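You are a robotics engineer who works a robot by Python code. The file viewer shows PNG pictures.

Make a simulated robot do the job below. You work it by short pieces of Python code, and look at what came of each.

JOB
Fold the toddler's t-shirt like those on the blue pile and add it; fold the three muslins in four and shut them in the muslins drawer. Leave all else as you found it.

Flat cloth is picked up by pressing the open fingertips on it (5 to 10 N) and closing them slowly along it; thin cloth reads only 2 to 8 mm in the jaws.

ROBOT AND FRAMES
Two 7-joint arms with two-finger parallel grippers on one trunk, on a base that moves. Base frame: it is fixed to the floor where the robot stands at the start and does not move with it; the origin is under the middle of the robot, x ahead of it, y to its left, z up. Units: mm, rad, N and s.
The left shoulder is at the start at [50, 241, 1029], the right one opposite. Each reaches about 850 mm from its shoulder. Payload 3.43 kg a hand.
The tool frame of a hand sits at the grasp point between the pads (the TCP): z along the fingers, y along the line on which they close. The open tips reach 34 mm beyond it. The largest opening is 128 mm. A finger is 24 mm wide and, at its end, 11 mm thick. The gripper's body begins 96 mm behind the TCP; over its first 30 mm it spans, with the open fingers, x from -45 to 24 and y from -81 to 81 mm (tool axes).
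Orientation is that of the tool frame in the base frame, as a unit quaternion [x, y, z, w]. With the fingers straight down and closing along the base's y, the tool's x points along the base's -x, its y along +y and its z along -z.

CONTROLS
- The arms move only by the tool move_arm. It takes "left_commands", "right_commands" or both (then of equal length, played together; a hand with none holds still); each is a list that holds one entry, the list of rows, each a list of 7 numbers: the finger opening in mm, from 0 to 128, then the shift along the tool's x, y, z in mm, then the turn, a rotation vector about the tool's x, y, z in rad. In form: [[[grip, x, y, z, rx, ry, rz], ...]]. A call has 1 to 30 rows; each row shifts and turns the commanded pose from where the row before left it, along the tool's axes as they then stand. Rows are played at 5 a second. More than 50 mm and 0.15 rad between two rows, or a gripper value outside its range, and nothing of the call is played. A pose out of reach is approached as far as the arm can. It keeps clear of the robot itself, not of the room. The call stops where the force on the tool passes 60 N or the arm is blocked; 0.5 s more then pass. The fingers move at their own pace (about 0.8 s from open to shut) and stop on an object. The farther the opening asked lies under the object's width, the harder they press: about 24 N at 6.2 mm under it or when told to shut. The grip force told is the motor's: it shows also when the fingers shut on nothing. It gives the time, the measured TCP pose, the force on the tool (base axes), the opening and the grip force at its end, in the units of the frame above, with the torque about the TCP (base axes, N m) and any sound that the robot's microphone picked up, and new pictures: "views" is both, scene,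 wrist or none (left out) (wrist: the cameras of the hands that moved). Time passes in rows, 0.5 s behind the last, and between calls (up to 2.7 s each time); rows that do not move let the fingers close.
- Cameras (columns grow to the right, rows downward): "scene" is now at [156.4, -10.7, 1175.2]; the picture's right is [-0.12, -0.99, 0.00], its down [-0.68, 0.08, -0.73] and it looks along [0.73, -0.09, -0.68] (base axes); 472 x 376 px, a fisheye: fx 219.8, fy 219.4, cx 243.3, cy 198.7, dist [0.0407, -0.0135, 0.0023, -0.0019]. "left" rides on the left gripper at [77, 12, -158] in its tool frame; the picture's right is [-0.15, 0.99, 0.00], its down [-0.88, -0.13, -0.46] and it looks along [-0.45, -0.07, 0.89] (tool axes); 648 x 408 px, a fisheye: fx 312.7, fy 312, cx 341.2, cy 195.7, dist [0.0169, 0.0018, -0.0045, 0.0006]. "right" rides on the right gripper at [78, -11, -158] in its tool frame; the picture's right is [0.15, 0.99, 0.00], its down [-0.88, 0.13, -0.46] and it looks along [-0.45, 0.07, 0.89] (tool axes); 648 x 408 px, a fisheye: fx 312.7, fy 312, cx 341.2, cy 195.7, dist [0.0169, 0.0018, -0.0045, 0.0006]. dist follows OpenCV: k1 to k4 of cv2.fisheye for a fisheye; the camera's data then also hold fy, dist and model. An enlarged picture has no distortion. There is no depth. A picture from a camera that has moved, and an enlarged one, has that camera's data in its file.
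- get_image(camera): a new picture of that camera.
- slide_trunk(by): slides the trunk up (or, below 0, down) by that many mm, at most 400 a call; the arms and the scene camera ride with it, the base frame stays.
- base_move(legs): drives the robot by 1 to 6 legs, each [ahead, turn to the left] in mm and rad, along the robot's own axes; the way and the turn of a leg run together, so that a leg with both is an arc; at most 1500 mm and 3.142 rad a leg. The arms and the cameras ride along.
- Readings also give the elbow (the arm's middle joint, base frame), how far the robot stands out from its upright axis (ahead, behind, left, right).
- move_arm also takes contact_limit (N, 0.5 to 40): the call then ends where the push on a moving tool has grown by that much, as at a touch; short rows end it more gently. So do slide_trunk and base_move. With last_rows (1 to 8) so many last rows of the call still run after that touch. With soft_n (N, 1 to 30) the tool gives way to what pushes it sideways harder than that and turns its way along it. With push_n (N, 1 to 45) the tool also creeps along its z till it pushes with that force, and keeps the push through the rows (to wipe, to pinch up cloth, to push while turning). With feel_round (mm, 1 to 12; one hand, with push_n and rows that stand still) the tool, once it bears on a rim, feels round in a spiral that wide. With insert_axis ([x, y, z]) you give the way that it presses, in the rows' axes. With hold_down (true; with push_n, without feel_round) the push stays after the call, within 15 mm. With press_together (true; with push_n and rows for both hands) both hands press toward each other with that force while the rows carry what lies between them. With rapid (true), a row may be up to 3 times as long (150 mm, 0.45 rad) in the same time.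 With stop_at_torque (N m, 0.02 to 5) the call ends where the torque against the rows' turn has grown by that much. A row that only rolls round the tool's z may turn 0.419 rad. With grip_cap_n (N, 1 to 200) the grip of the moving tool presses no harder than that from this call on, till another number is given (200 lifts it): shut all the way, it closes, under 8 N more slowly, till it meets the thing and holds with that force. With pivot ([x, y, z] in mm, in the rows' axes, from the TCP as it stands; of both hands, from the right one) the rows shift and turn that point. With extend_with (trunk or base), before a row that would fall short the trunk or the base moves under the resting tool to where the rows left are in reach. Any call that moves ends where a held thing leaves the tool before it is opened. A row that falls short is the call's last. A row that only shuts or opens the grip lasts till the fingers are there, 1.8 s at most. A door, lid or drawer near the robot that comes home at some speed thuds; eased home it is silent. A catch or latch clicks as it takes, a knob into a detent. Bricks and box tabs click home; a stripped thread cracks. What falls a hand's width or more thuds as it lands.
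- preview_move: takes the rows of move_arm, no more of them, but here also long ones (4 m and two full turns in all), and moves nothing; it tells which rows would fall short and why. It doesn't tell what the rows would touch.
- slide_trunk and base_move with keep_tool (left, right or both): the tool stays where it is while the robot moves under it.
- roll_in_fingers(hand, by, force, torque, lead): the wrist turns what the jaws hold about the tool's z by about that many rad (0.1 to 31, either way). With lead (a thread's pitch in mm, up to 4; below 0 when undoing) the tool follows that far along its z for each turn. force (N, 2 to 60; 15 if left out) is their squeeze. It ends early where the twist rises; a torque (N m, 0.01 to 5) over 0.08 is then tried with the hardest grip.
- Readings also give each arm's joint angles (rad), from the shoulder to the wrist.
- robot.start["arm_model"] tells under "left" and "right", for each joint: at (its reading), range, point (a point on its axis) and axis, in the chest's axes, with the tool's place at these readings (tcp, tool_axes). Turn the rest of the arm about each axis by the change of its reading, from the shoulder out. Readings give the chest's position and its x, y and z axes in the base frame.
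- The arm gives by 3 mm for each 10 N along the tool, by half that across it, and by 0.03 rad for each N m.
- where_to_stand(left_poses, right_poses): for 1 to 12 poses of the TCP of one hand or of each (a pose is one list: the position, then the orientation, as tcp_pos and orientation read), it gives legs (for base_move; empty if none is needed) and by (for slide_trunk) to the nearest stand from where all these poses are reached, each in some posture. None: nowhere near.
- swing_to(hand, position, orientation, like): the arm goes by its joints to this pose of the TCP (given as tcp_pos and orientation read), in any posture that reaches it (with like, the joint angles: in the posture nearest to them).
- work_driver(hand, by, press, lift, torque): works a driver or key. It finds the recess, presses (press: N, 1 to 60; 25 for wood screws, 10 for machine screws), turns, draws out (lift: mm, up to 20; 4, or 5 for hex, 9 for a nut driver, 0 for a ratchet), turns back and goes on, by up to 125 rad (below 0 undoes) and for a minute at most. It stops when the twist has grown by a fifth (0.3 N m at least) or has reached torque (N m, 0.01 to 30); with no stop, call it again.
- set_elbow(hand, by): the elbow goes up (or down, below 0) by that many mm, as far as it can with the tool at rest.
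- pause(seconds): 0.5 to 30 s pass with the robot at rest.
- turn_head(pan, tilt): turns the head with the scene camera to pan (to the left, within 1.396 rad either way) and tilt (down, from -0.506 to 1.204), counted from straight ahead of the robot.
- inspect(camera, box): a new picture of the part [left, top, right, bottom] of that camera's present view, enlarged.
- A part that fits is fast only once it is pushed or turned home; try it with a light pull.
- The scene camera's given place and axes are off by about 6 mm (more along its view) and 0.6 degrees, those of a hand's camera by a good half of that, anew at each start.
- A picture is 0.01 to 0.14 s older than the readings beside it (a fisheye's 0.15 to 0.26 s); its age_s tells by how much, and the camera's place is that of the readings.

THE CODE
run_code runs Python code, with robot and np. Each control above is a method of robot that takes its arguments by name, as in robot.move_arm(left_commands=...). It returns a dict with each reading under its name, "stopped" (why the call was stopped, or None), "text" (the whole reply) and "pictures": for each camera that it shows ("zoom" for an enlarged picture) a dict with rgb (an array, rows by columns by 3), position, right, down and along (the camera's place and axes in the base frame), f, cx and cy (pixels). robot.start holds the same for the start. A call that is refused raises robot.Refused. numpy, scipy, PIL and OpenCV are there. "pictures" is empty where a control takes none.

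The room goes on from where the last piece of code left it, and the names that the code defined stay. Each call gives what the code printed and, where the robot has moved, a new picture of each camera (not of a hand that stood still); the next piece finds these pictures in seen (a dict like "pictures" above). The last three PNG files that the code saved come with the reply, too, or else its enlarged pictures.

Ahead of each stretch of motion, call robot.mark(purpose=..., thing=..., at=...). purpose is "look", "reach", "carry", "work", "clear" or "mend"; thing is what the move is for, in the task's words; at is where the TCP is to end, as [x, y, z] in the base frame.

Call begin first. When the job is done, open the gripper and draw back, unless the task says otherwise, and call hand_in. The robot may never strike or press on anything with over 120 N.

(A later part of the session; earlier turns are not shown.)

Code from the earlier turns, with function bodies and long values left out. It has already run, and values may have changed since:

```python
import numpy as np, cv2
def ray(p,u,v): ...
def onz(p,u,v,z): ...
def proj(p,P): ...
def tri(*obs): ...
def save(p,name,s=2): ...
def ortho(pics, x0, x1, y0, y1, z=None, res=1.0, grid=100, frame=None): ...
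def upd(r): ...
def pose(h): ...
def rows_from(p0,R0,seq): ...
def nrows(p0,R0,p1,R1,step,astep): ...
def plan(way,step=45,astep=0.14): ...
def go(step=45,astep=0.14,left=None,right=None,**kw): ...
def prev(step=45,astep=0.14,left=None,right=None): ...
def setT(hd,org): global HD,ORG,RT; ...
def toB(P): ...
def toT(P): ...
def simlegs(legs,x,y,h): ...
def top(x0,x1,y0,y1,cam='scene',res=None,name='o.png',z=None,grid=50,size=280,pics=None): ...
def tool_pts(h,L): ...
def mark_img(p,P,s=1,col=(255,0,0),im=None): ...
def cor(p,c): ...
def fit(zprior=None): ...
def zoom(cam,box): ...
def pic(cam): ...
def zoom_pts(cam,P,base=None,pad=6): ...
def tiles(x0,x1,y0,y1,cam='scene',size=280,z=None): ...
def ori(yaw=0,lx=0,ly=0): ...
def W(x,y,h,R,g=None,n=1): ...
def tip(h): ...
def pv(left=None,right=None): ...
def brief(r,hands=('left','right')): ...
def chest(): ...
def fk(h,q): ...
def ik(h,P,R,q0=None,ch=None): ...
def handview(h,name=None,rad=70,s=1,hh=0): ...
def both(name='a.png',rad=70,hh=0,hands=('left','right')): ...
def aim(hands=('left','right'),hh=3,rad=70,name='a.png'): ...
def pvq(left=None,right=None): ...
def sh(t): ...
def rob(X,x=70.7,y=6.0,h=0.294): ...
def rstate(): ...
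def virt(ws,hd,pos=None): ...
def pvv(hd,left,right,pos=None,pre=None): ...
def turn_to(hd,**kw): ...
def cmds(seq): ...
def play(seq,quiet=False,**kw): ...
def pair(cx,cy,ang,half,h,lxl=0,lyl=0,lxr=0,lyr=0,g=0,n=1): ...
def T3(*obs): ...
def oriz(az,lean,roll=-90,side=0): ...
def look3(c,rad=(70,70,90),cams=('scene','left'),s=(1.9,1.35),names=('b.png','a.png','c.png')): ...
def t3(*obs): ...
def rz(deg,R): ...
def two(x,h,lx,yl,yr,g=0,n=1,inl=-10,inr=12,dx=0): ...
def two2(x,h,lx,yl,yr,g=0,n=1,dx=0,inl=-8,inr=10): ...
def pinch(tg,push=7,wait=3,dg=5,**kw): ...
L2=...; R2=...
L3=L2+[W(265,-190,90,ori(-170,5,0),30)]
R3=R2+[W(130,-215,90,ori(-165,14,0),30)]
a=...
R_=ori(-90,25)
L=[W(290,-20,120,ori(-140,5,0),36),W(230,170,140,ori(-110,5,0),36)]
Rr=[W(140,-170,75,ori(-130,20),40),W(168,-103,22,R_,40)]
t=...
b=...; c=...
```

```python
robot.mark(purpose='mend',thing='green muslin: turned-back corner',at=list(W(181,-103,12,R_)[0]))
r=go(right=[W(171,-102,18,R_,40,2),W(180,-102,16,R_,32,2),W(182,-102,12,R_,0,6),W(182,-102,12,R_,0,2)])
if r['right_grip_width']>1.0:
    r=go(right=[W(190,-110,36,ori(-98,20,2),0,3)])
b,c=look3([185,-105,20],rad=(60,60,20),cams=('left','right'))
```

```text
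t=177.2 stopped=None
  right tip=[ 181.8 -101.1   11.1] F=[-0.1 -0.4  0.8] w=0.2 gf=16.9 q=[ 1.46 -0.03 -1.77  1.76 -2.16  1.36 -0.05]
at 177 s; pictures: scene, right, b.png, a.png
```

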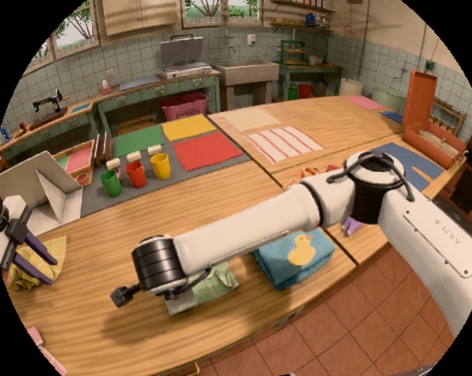

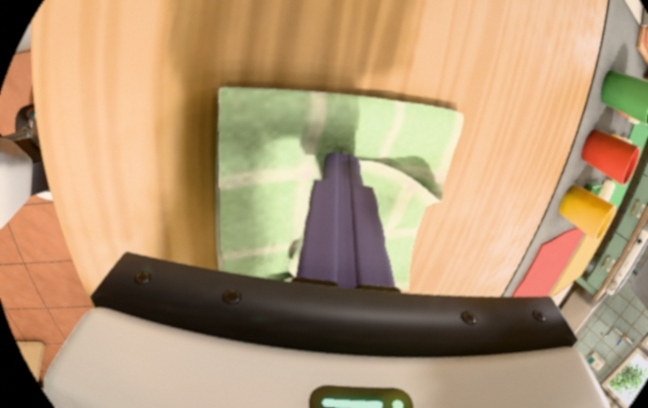

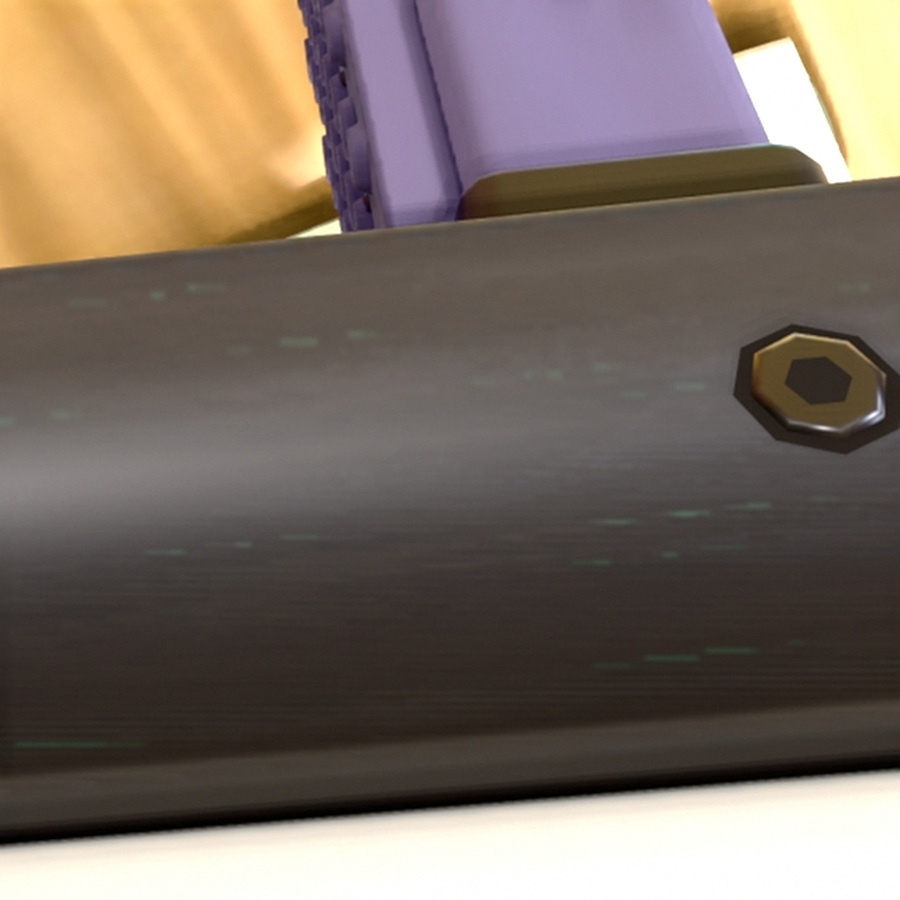

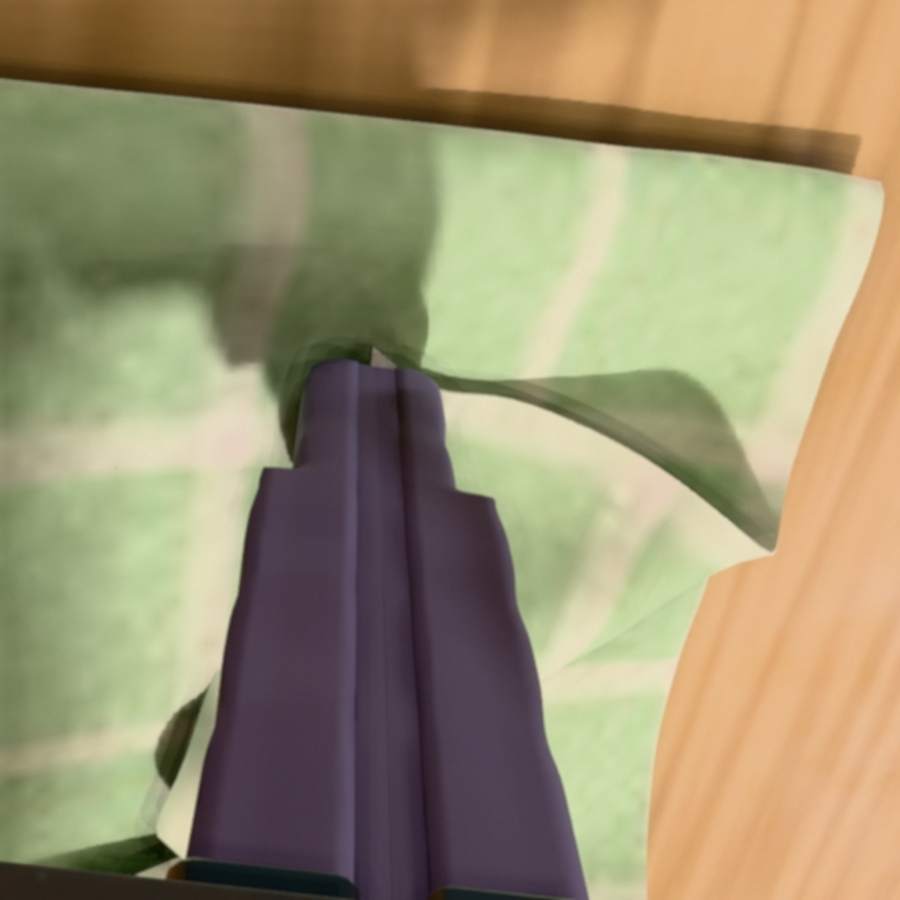

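```python
RL=ori(0,0,-45)
Rr=[W(178,-108,45,R_,10),W(150,-250,130,ori(-90,15),36)]
L=[W(228,110,110,ori(-75,3,-15),36),W(224,-60,42,RL,36)]
t=sh(pvq(left=L+[W(224,-112,24,RL),W(235,-135,55,ori(-40,0,-20)),W(256,-180,20,ori(-90,-15,-5))],right=Rr+[Rr[-1]]*3)); print(t)
if 'every' in t:
    robot.mark(purpose='mend',thing='green muslin: turned-back corner',at=list(W(224,-112,24,RL)[0]))
    r=go(left=L,right=Rr)
    b,a=look3([225,-110,15],rad=(65,55,15),cams=('scene','left'))
```

```text
every row is in reach
t=181.0 stopped=None
  left tip=[225.  -56.2  44.1] F=[-0.2  0.4  0. ] w=35.8 gf=0.1 q=[ 1.48  1.32 -1.86  2.04  1.93 -0.59  0.77]
  right tip=[ 147.5 -250.2  131.7] F=[-0.5 -0.6  0.6] w=36.4 gf=0.0 q=[ 1.67  0.44 -1.53  1.97 -1.7   1.51 -0.41]
at 181 s; pictures: scene, right, left, b.png, a.png
```

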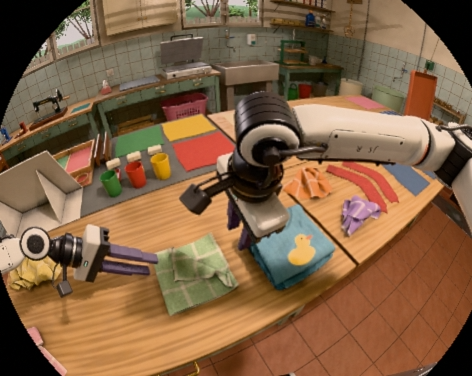

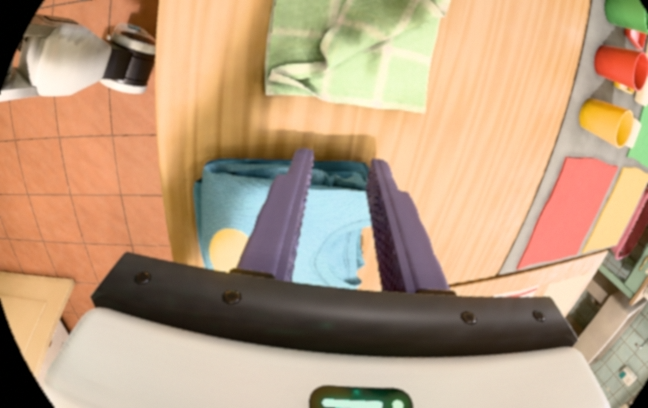

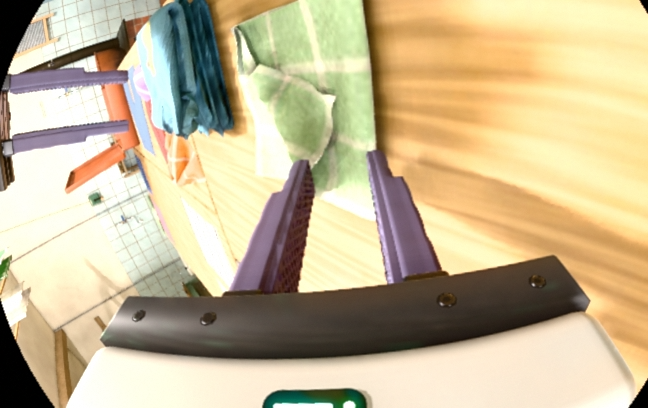

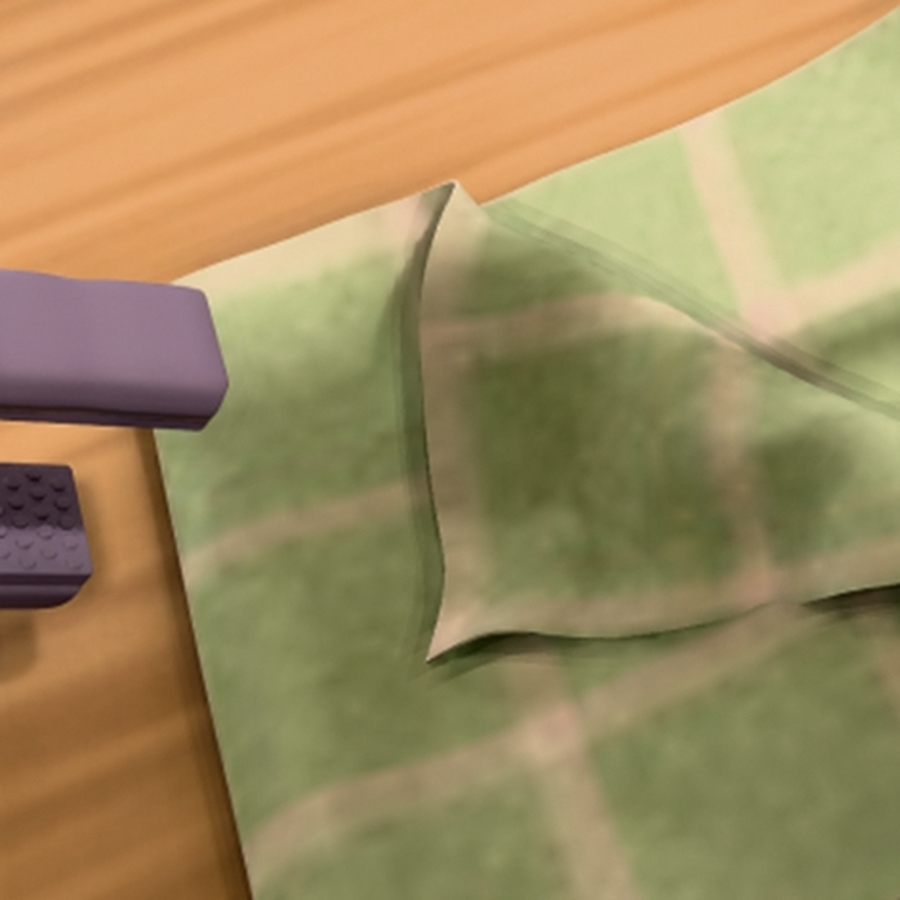

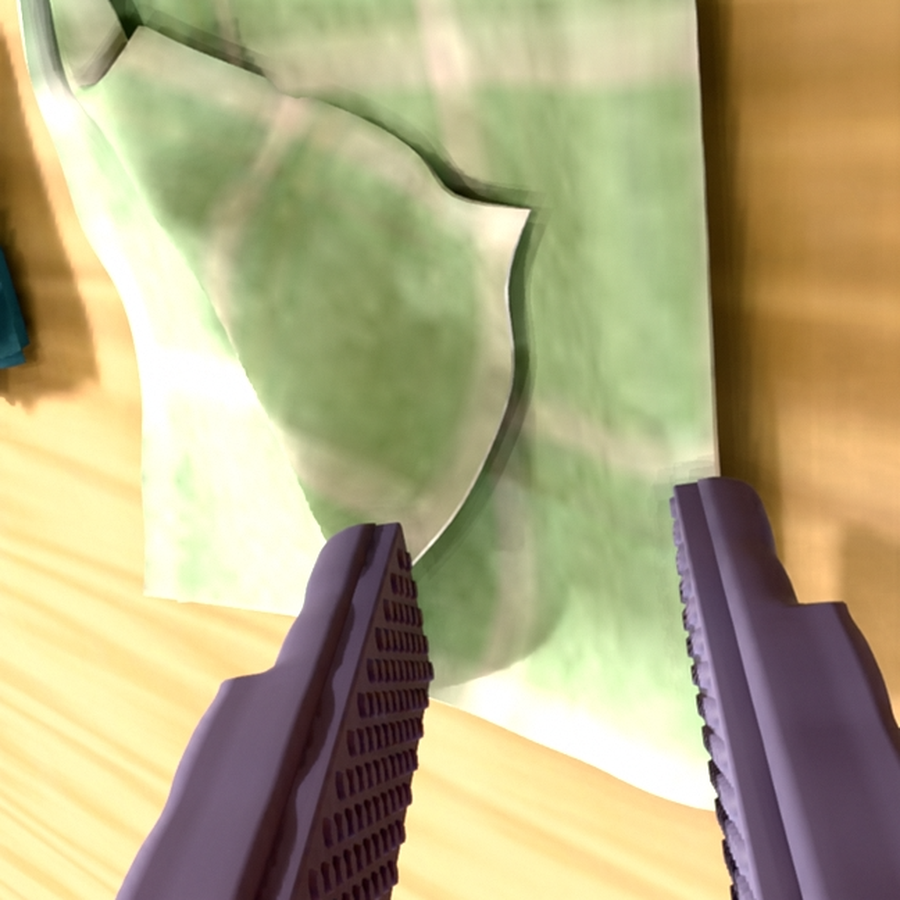

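```python
def curve3(p1,c1,p2,c2,n=60):
    c2=np.array(c2,float); s=np.r_[0,np.cumsum(np.linalg.norm(np.diff(c2,axis=0),axis=1))]; u=np.linspace(0,s[-1],n*3)
    C=np.stack([np.interp(u,s,c2[:,0]),np.interp(u,s,c2[:,1])],1); out=[]
    for q in c1:
        best=min((t3((p1,*q),(p2,*w)) for w in C),key=lambda x:x[1][0]); out.append(best[0]); print(q,best)
    return np.array(out)
E=curve3(a,[(531,209),(508,290),(512,380),(480,475),(420,556)],b,[(426,662),(443,585),(430,480),(420,350),(423,280),(440,215),(457,181)])
print(t3((b,215,545),(a,690,470)),t3((b,400,497),(a,540,420)),t3((b,553,735),(a,445,50)))
```

```text
(531, 209) (array([184.1, -88.4,   6.9]), array([0.1, 0.1]))
(508, 290) (array([196.6, -94.7,   8.8]), array([0.1, 0.1]))
(512, 380) (array([211.9, -97. ,   9.1]), array([0.1, 0.1]))
(480, 475) (array([ 227. , -101.1,   16.4]), array([0., 0.]))
(420, 556) (array([ 238.5, -106.4,   28.6]), array([0.1, 0.1]))
(array([222.8, -58.7,   9.5]), array([0.1, 0.1])) (array([217.7, -91.8,   8.2]), array([1., 1.])) (array([ 159.8, -104.3,    5.1]), array([0.5, 0.5]))
at 181 s; pictures: none, as the robot has not moved
```

```python
RL=ori(0,0,-50)
L=[W(251,-80,19,RL,0,4),W(249,-125,17,RL,0,3),W(241,-152,30,rz(8,RL),0,2),W(248,-186,32,rz(15,RL),0,3),W(266,-224,24,rz(20,RL),0,3),W(280,-250,45,rz(20,RL),0,2)]
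t=sh(pvq(left=L)); print(t)
if 'every' in t:
    robot.mark(purpose='mend',thing='green muslin: turn the corner over',at=list(L[-1][0]))
    r=go(left=L[:2])
    b,a=look3([225,-140,15],rad=(65,65,15),cams=('scene','left'))
```

```text
every row is in reach
t=182.7 stopped=None
  left tip=[ 249.4 -125.2   16.8] F=[-0.3 -0.5 -0.2] w=0.0 gf=18.7 q=[ 1.4   1.08 -1.87  1.85  2.08 -0.42  0.65]
at 183 s; pictures: scene, left, b.png, a.png
```

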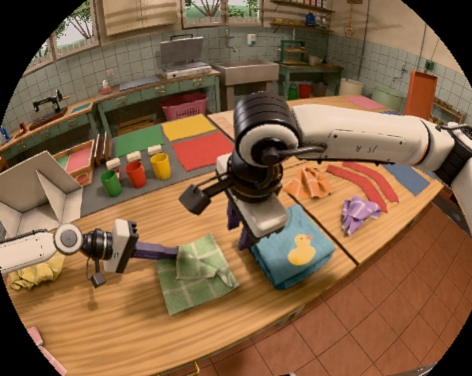

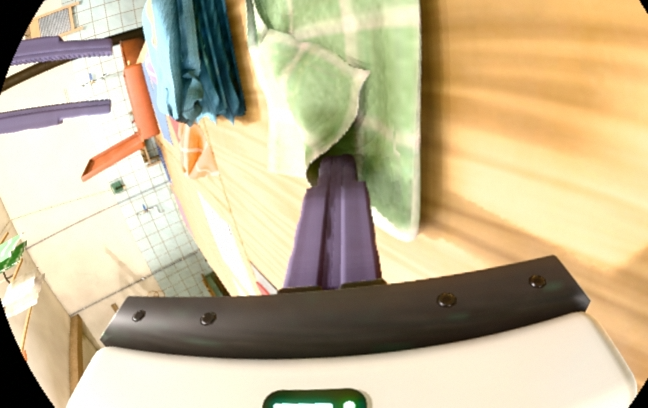

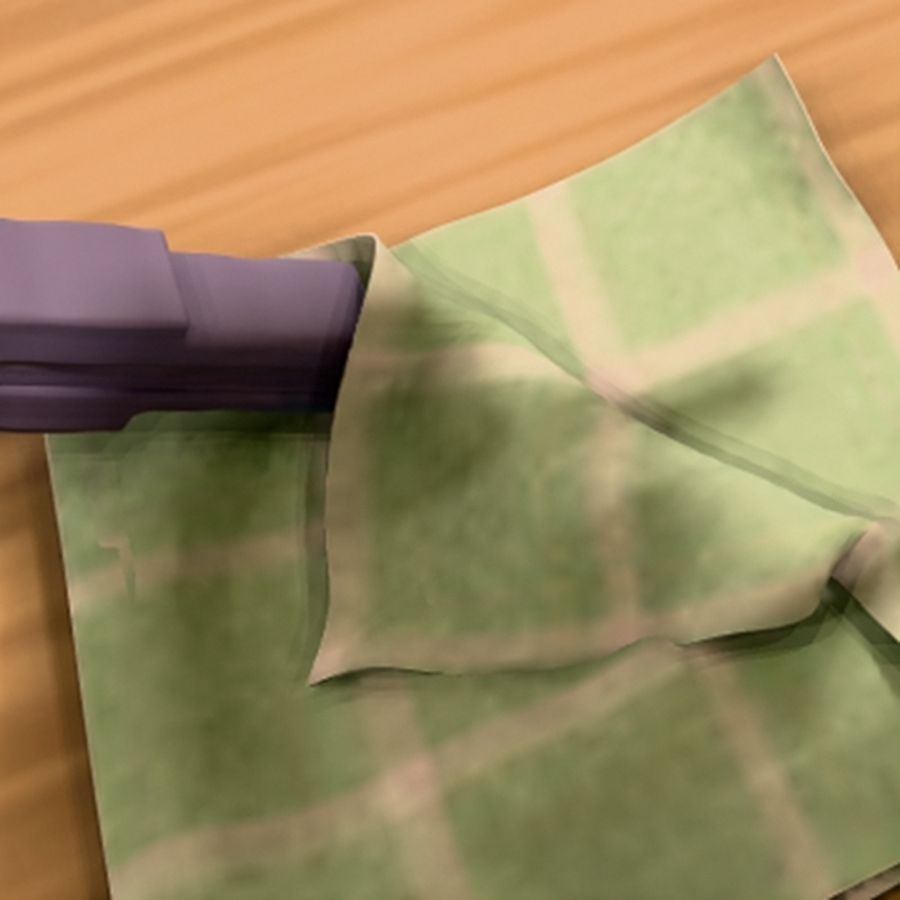

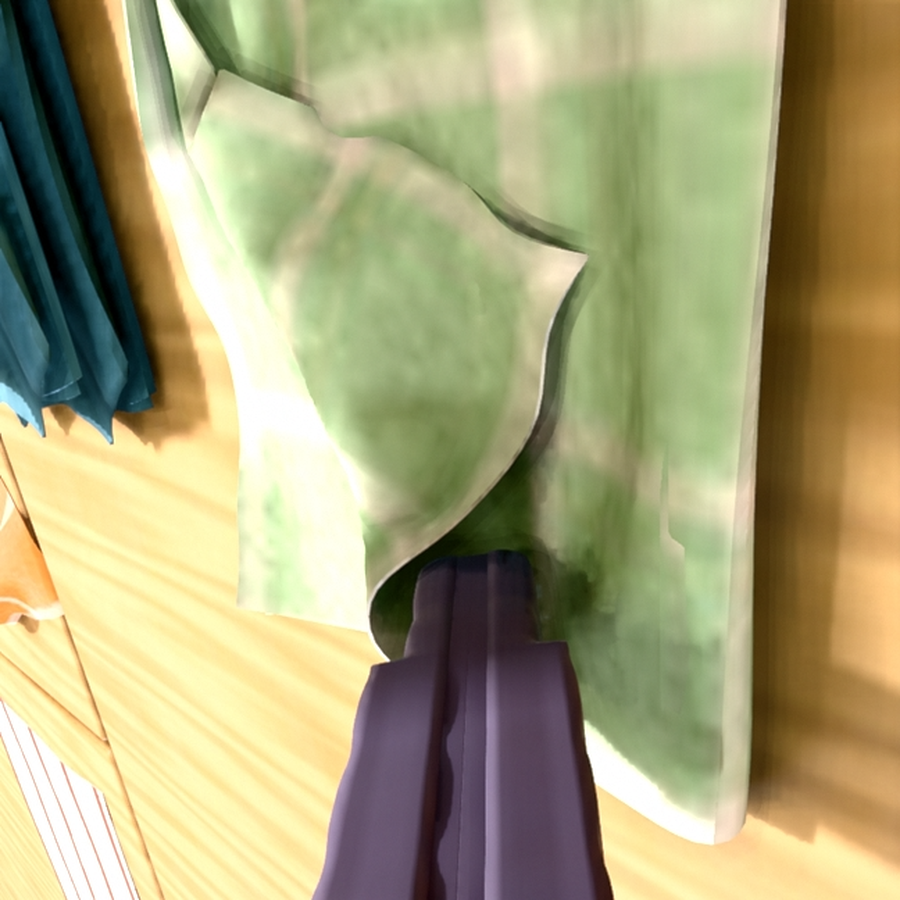

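```python
L=[W(236,-148,21,RL,0,3),W(230,-175,34,rz(6,RL),0,3),W(246,-208,32,rz(14,RL),0,3),W(268,-238,28,rz(20,RL),0,3),W(282,-256,55,rz(20,RL),0,2)]
t=sh(pvq(left=L)); print(t)
if 'every' in t:
    robot.mark(purpose='mend',thing='green muslin: turn the corner over',at=list(L[-1][0]))
    r=go(left=L)
    b,a,c=look3([195,-150,10],rad=(100,100,10),cams=('scene','left','right'))
```

```text
every row is in reach
t=186.0 stopped=None
  left tip=[ 282.8 -255.8   53.5] F=[-0.6  0.6 -0.3] w=0.0 gf=18.9 q=[ 1.41  0.71 -1.76  1.84  0.87 -0.53  2.22]
at 186 s; pictures: scene, left, b.png, a.png, c.png
```

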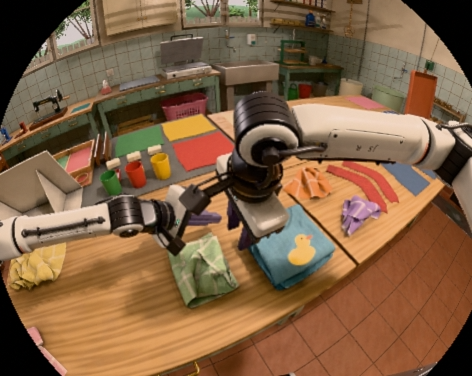

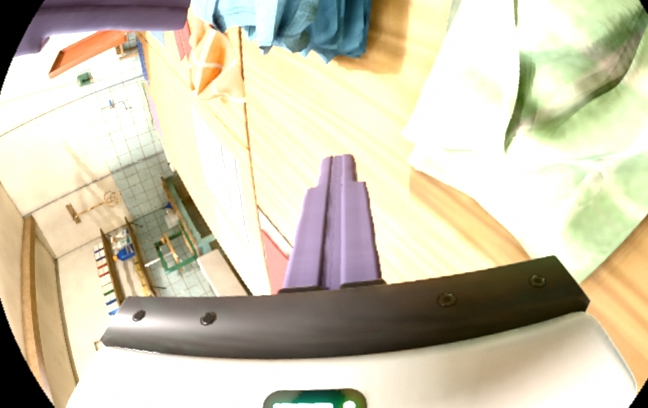

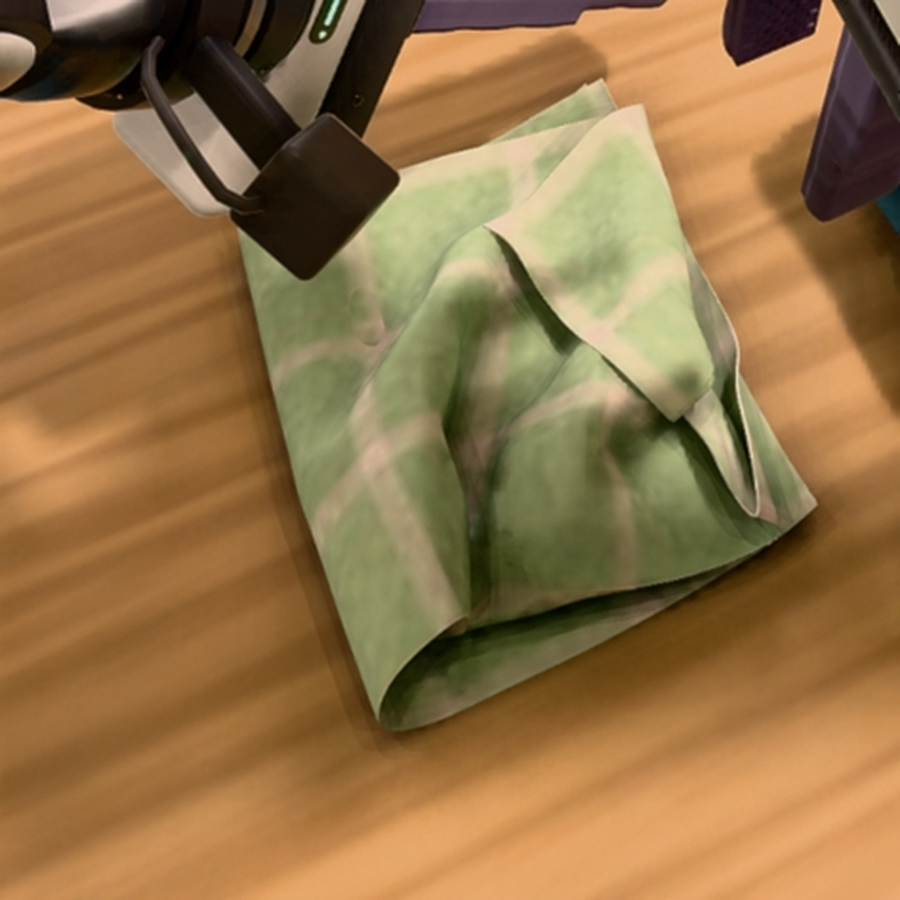

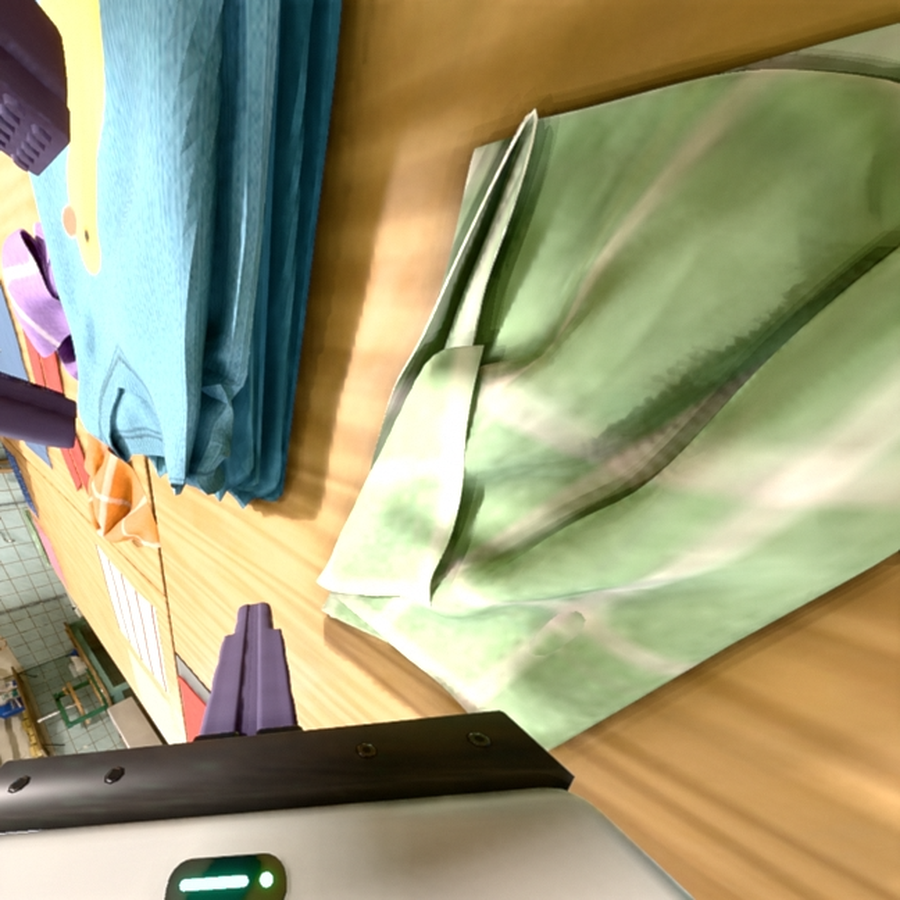

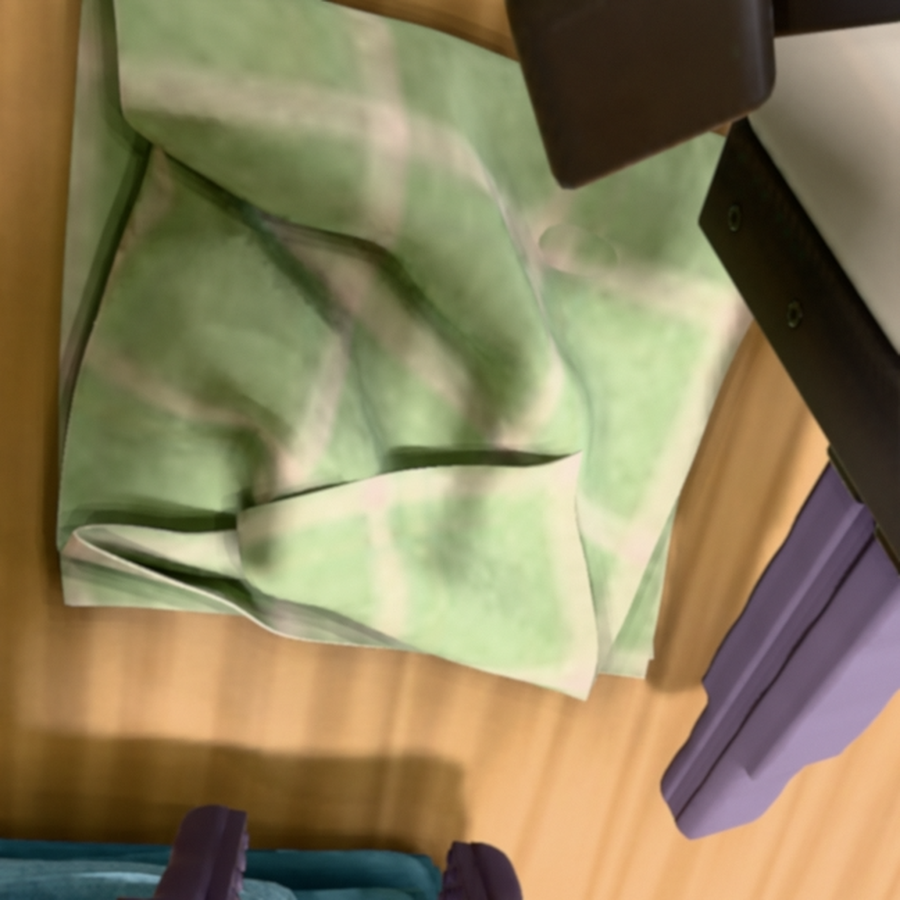

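```python
L=[W(275,-190,100,ori(-30,0,-30),30),W(262,-70,105,ori(-120,0,-5),50),W(258,-85,85,ori(-180,0,0),56)]
Rr=[W(135,-260,130,ori(-100,15),36),W(115,-230,125,ori(-140,16),50),W(122,-112,85,ori(-180,12),56)]
t=sh(pvq(left=L,right=Rr)); print(t)
if 'every' in t:
    robot.mark(purpose='mend',thing='green muslin: its crease',at=list(L[-1][0]))
    r=go(left=L,right=Rr)
    b,a,c=look3([195,-150,10],rad=(100,100,10),cams=('scene','left','right'))
```

```text
every row is in reach
t=192.2 stopped=None
  left tip=[257.2 -83.7  85.1] F=[ 1.  -0.5 -0.1] w=55.8 gf=0.0 q=[ 1.77  0.63 -1.81  1.7   1.71 -1.43 -1.73]
  right tip=[ 122.1 -114.3   82.7] F=[0.4 0.5 0.6] w=56.4 gf=0.1 q=[ 1.54  0.03 -1.55  1.83 -1.8   1.57  1.43]
at 192 s; pictures: scene, right, left, b.png, a.png, c.png
```

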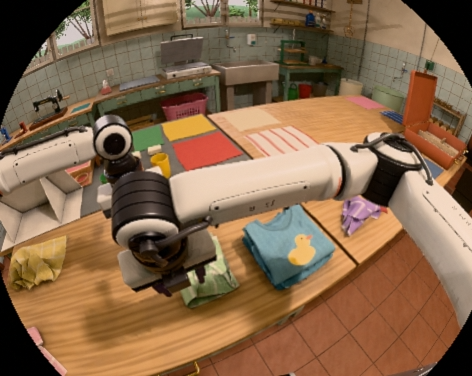

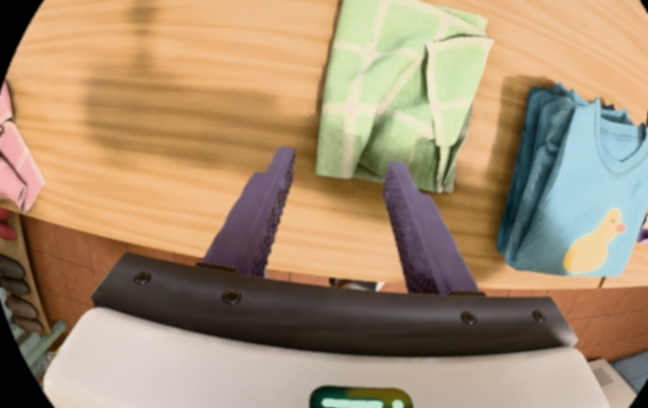

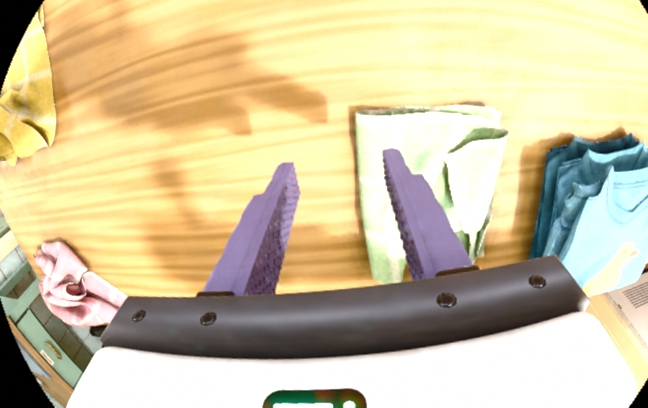

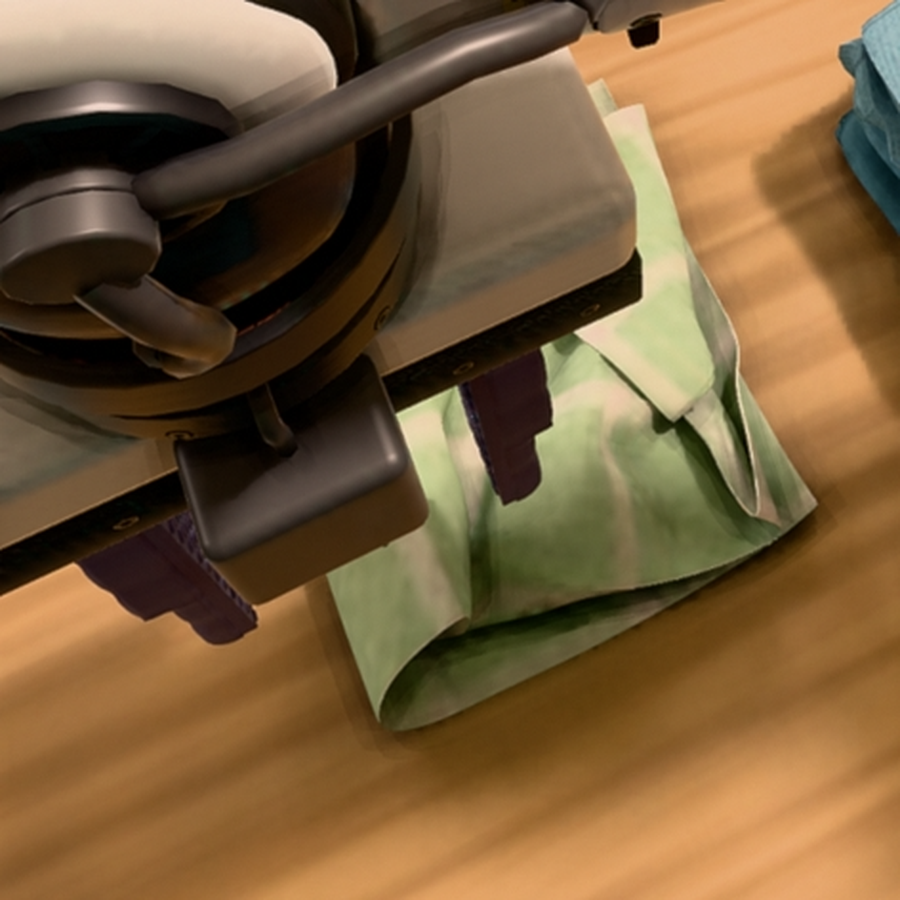

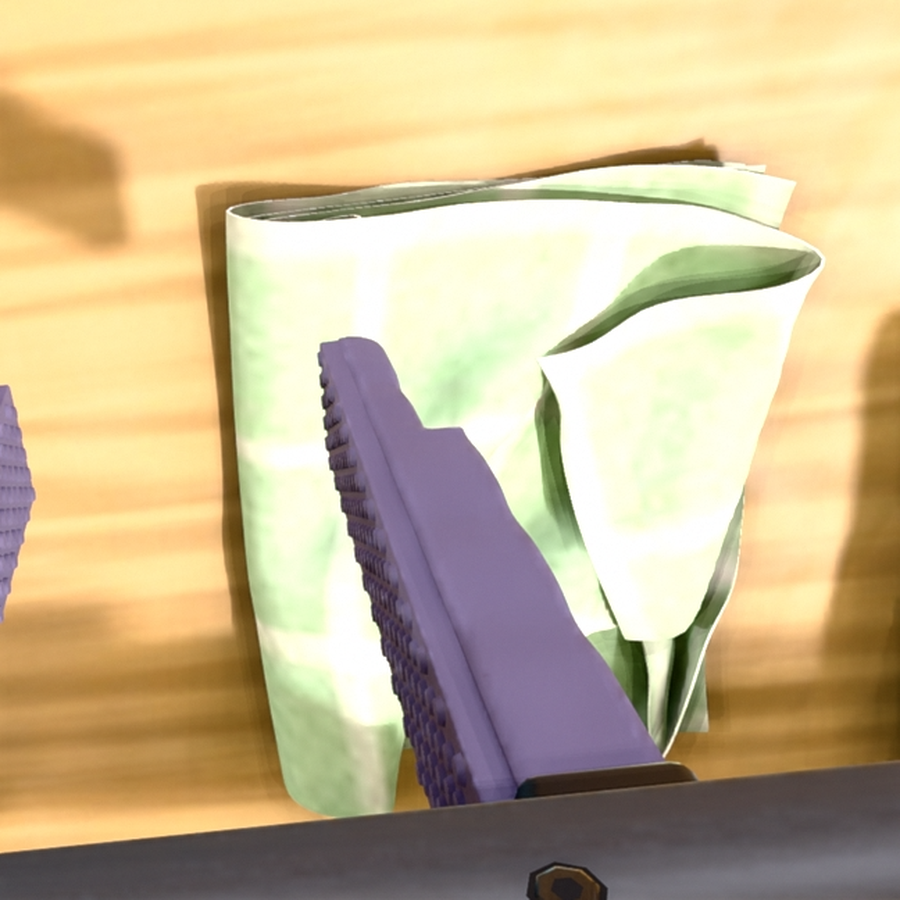

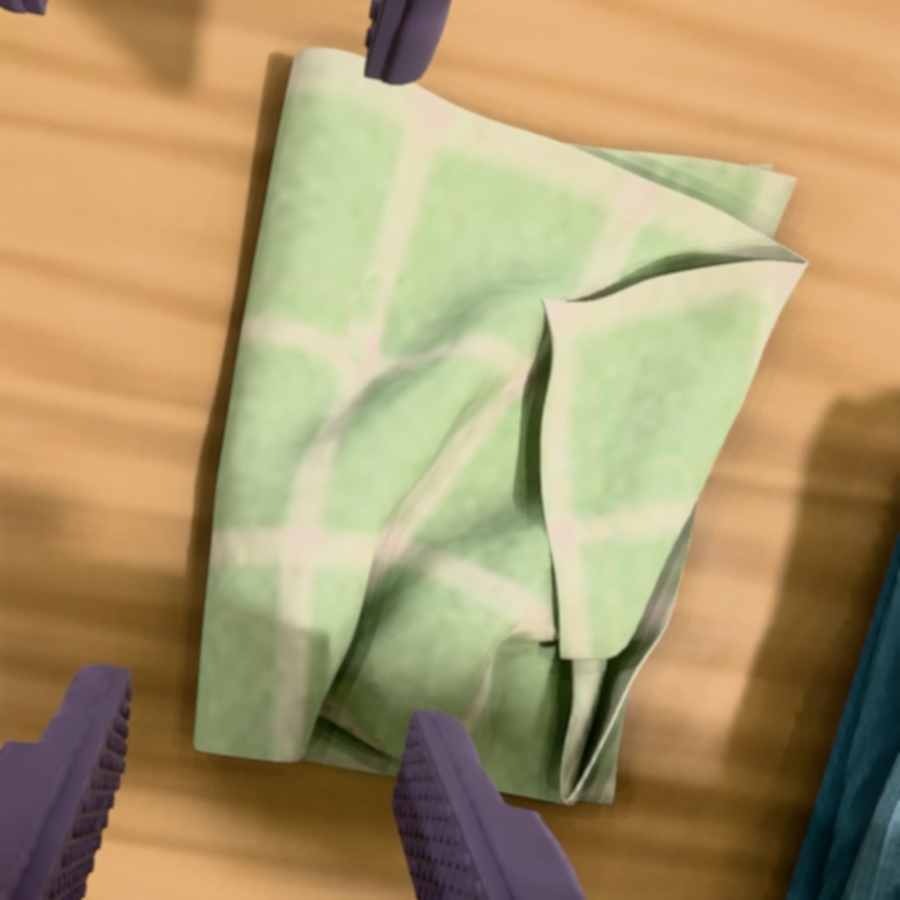

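```python
for nm,o in [('L4 corner',((a,539,358),(c,541,298))),('hinge',((a,823,260),(c,807,263))),('L3 corner',((a,796,182),(c,796,178))),('L2 corner',((a,766,166),(c,772,165))),('stripeB',((a,605,240),(c,630,205))),('flap stripe',((a,600,530),(c,563,532)))]:
    print(nm,*t3(*o))
E=curve3(a,[(580,345),(620,317),(680,298),(760,288)],c,[(541,298),(580,300),(650,280),(720,266),(807,263)])
E=curve3(a,[(555,390),(565,450),(585,540)],c,[(541,298),(552,340),(541,420),(545,520),(557,640)])
b,a,c=look3([255,-205,25],rad=(40,45,15),cams=('scene','left','right'))
```

```text
L4 corner [ 233.6 -172.    18.9] [0.5 0.5]
hinge [ 250.4 -237.    24.1] [0.2 0.2]
L3 corner [ 269.2 -229.4   22.4] [0. 0.]
L2 corner [ 272.9 -224.4   18.2] [0. 0.]
stripeB [ 259.8 -190.4   14.3] [0.9 0.9]
flap stripe [ 177.1 -192.4   11.5] [0.6 0.6]
(580, 345) (array([ 235.2, -182.7,   17.9]), array([0.1, 0.1]))
(620, 317) (array([ 240.1, -193.3,   15.3]), array([0.1, 0.1]))
(680, 298) (array([ 244.3, -206.1,   19.4]), array([0., 0.]))
(760, 288) (array([ 246.8, -221.3,   27. ]), array([0., 0.]))
(555, 390) (array([ 224.4, -176.5,   18.9]), array([0., 0.]))
(565, 450) (array([ 200.4, -183.6,    5.5]), array([0., 0.]))
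(585, 540) (array([ 178.3, -185.5,   17.6]), array([0., 0.]))
at 192 s; pictures: b.png, a.png, c.png
```

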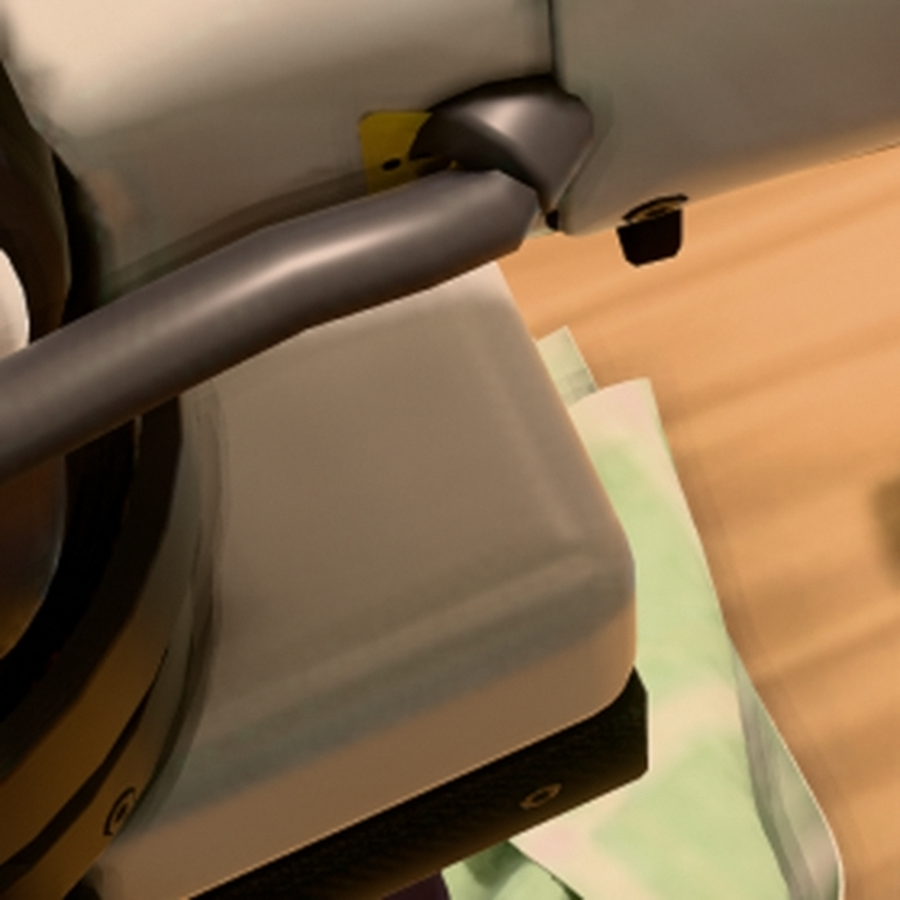

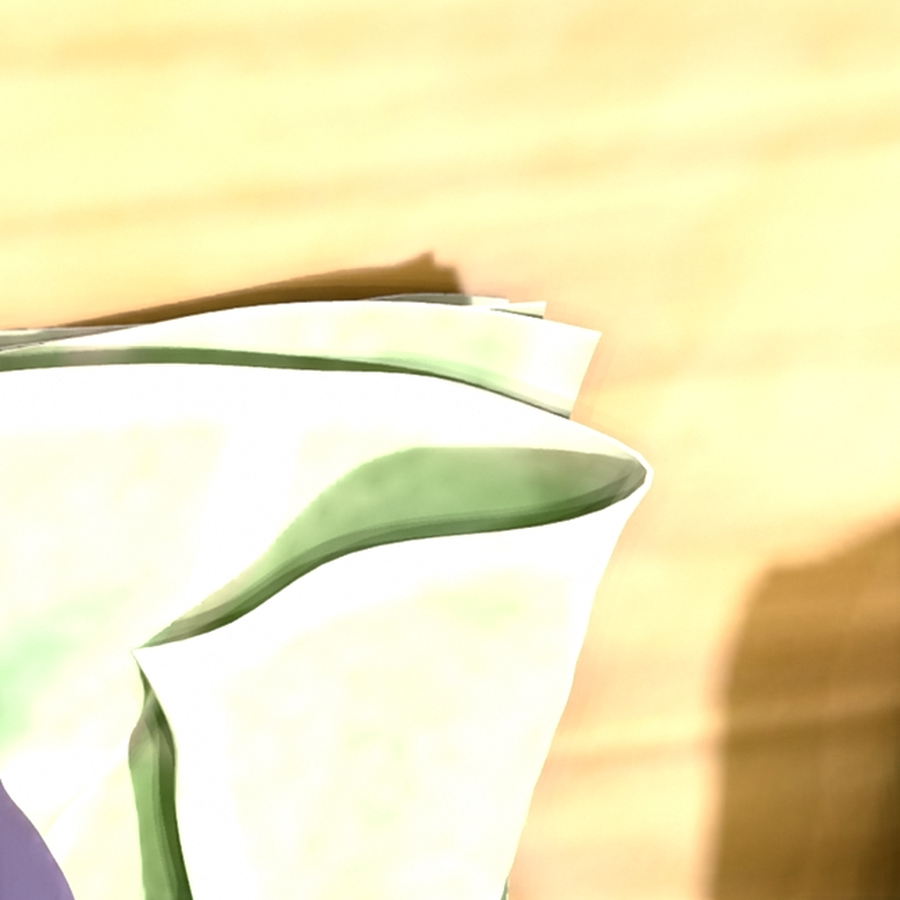

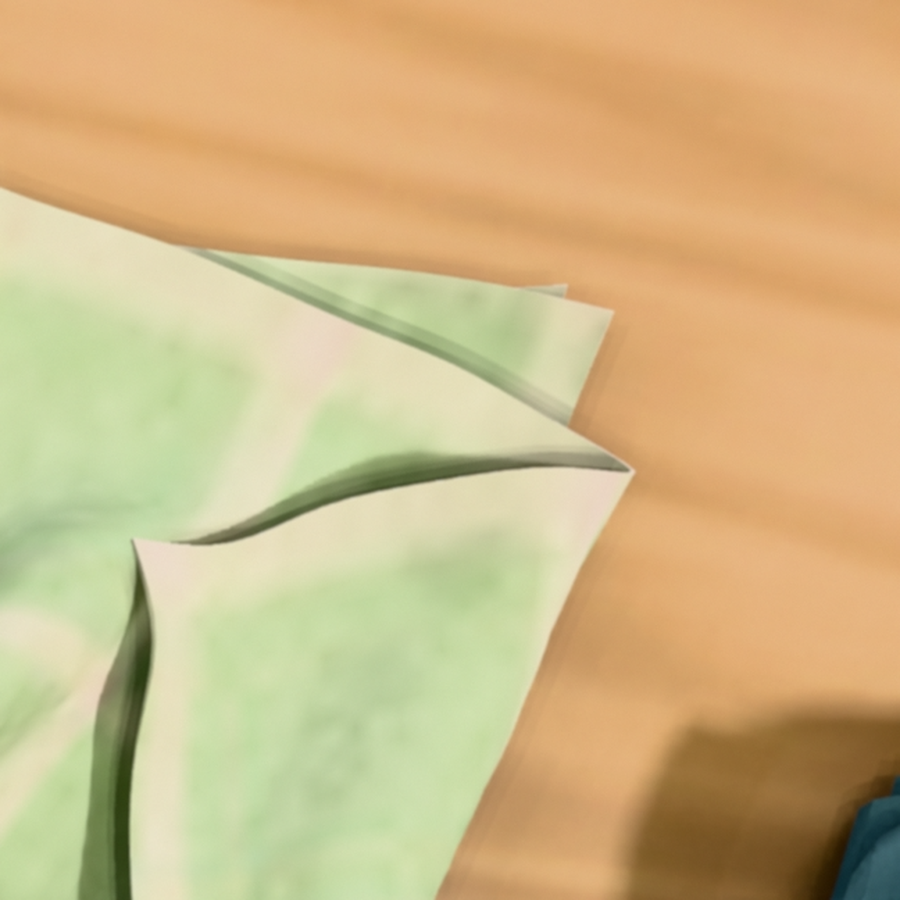

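```python
b,c=look3([130,-205,15],rad=(40,35,15),cams=('scene','right'))
```

```text
at 192 s; pictures: b.png, a.png
```

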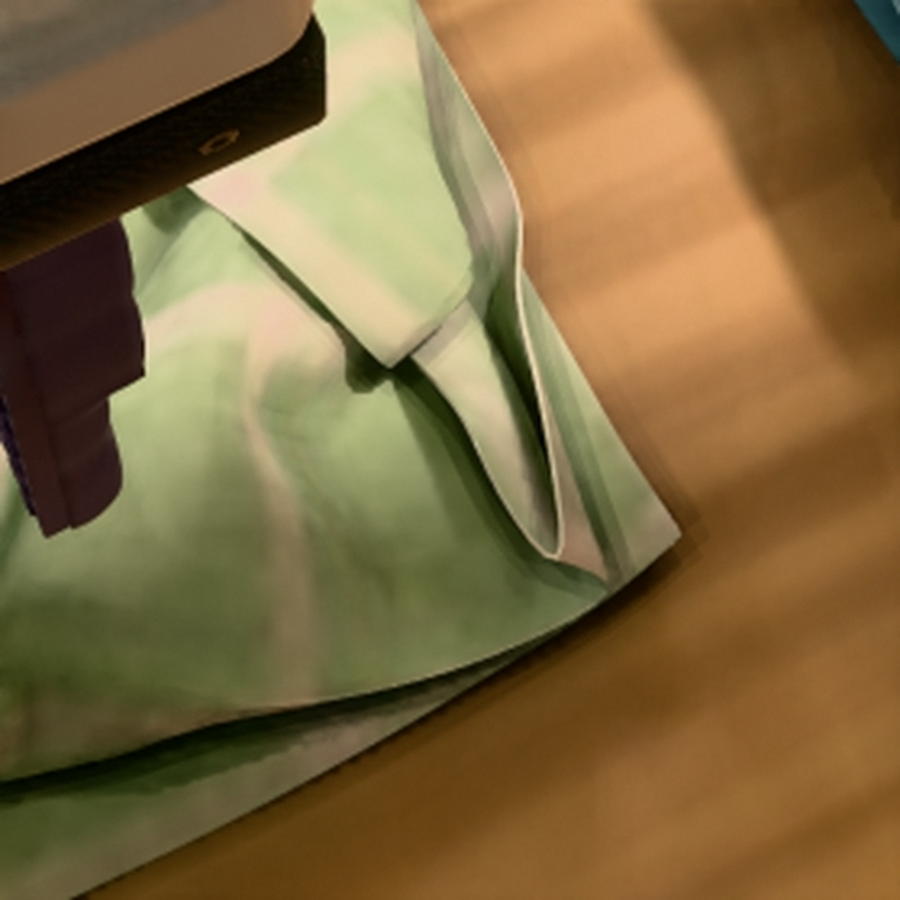

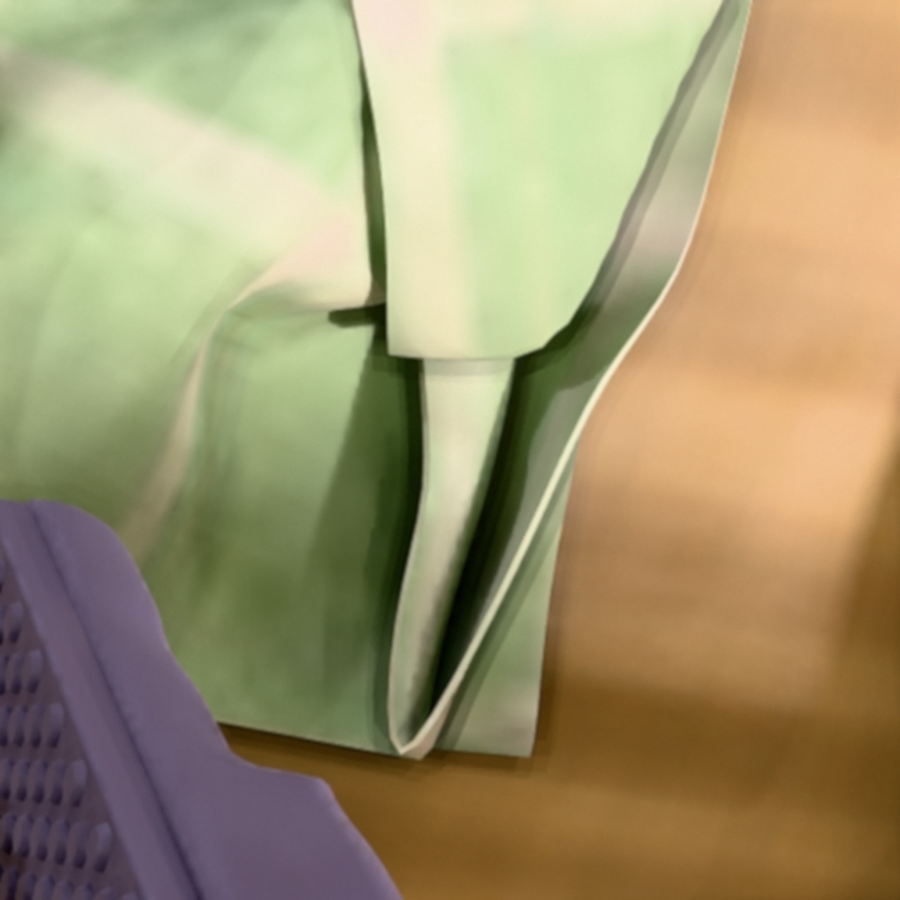

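```python
print(t3((b,553,558),(c,402,752)),t3((b,610,585),(c,420,757)),t3((b,681,536),(c,531,757)),t3((b,390,367),(c,388,354)))
E=curve3(c,[(470,650),(540,510),(600,385)],b,[(560,555),(545,420),(522,330),(522,210),(490,130)])
E=curve3(c,[(392,640),(422,490),(421,370)],b,[(550,557),(500,490),(460,410),(412,357)])
```

```text
(array([ 101.2, -206.3,   25.9]), array([0., 0.])) (array([  98.6, -213.3,   14.5]), array([0.3, 0.3])) (array([ 100.2, -225.7,   14.4]), array([0.1, 0.1])) (array([ 142.3, -198.7,   17.4]), array([0.4, 0.4]))
(470, 650) (array([ 112.9, -211.6,   24.2]), array([0., 0.]))
(540, 510) (array([ 128.6, -216.3,   22.5]), array([0., 0.]))
(600, 385) (array([ 142.2, -220.8,   19.5]), array([0., 0.]))
(392, 640) (array([ 110.9, -207.6,   12.3]), array([0., 0.]))
(422, 490) (array([ 128.3, -205.5,   16.5]), array([0., 0.]))
(421, 370) (array([ 140.4, -206. ,    7.1]), array([0., 0.]))
at 192 s; pictures: none, as the robot has not moved
```

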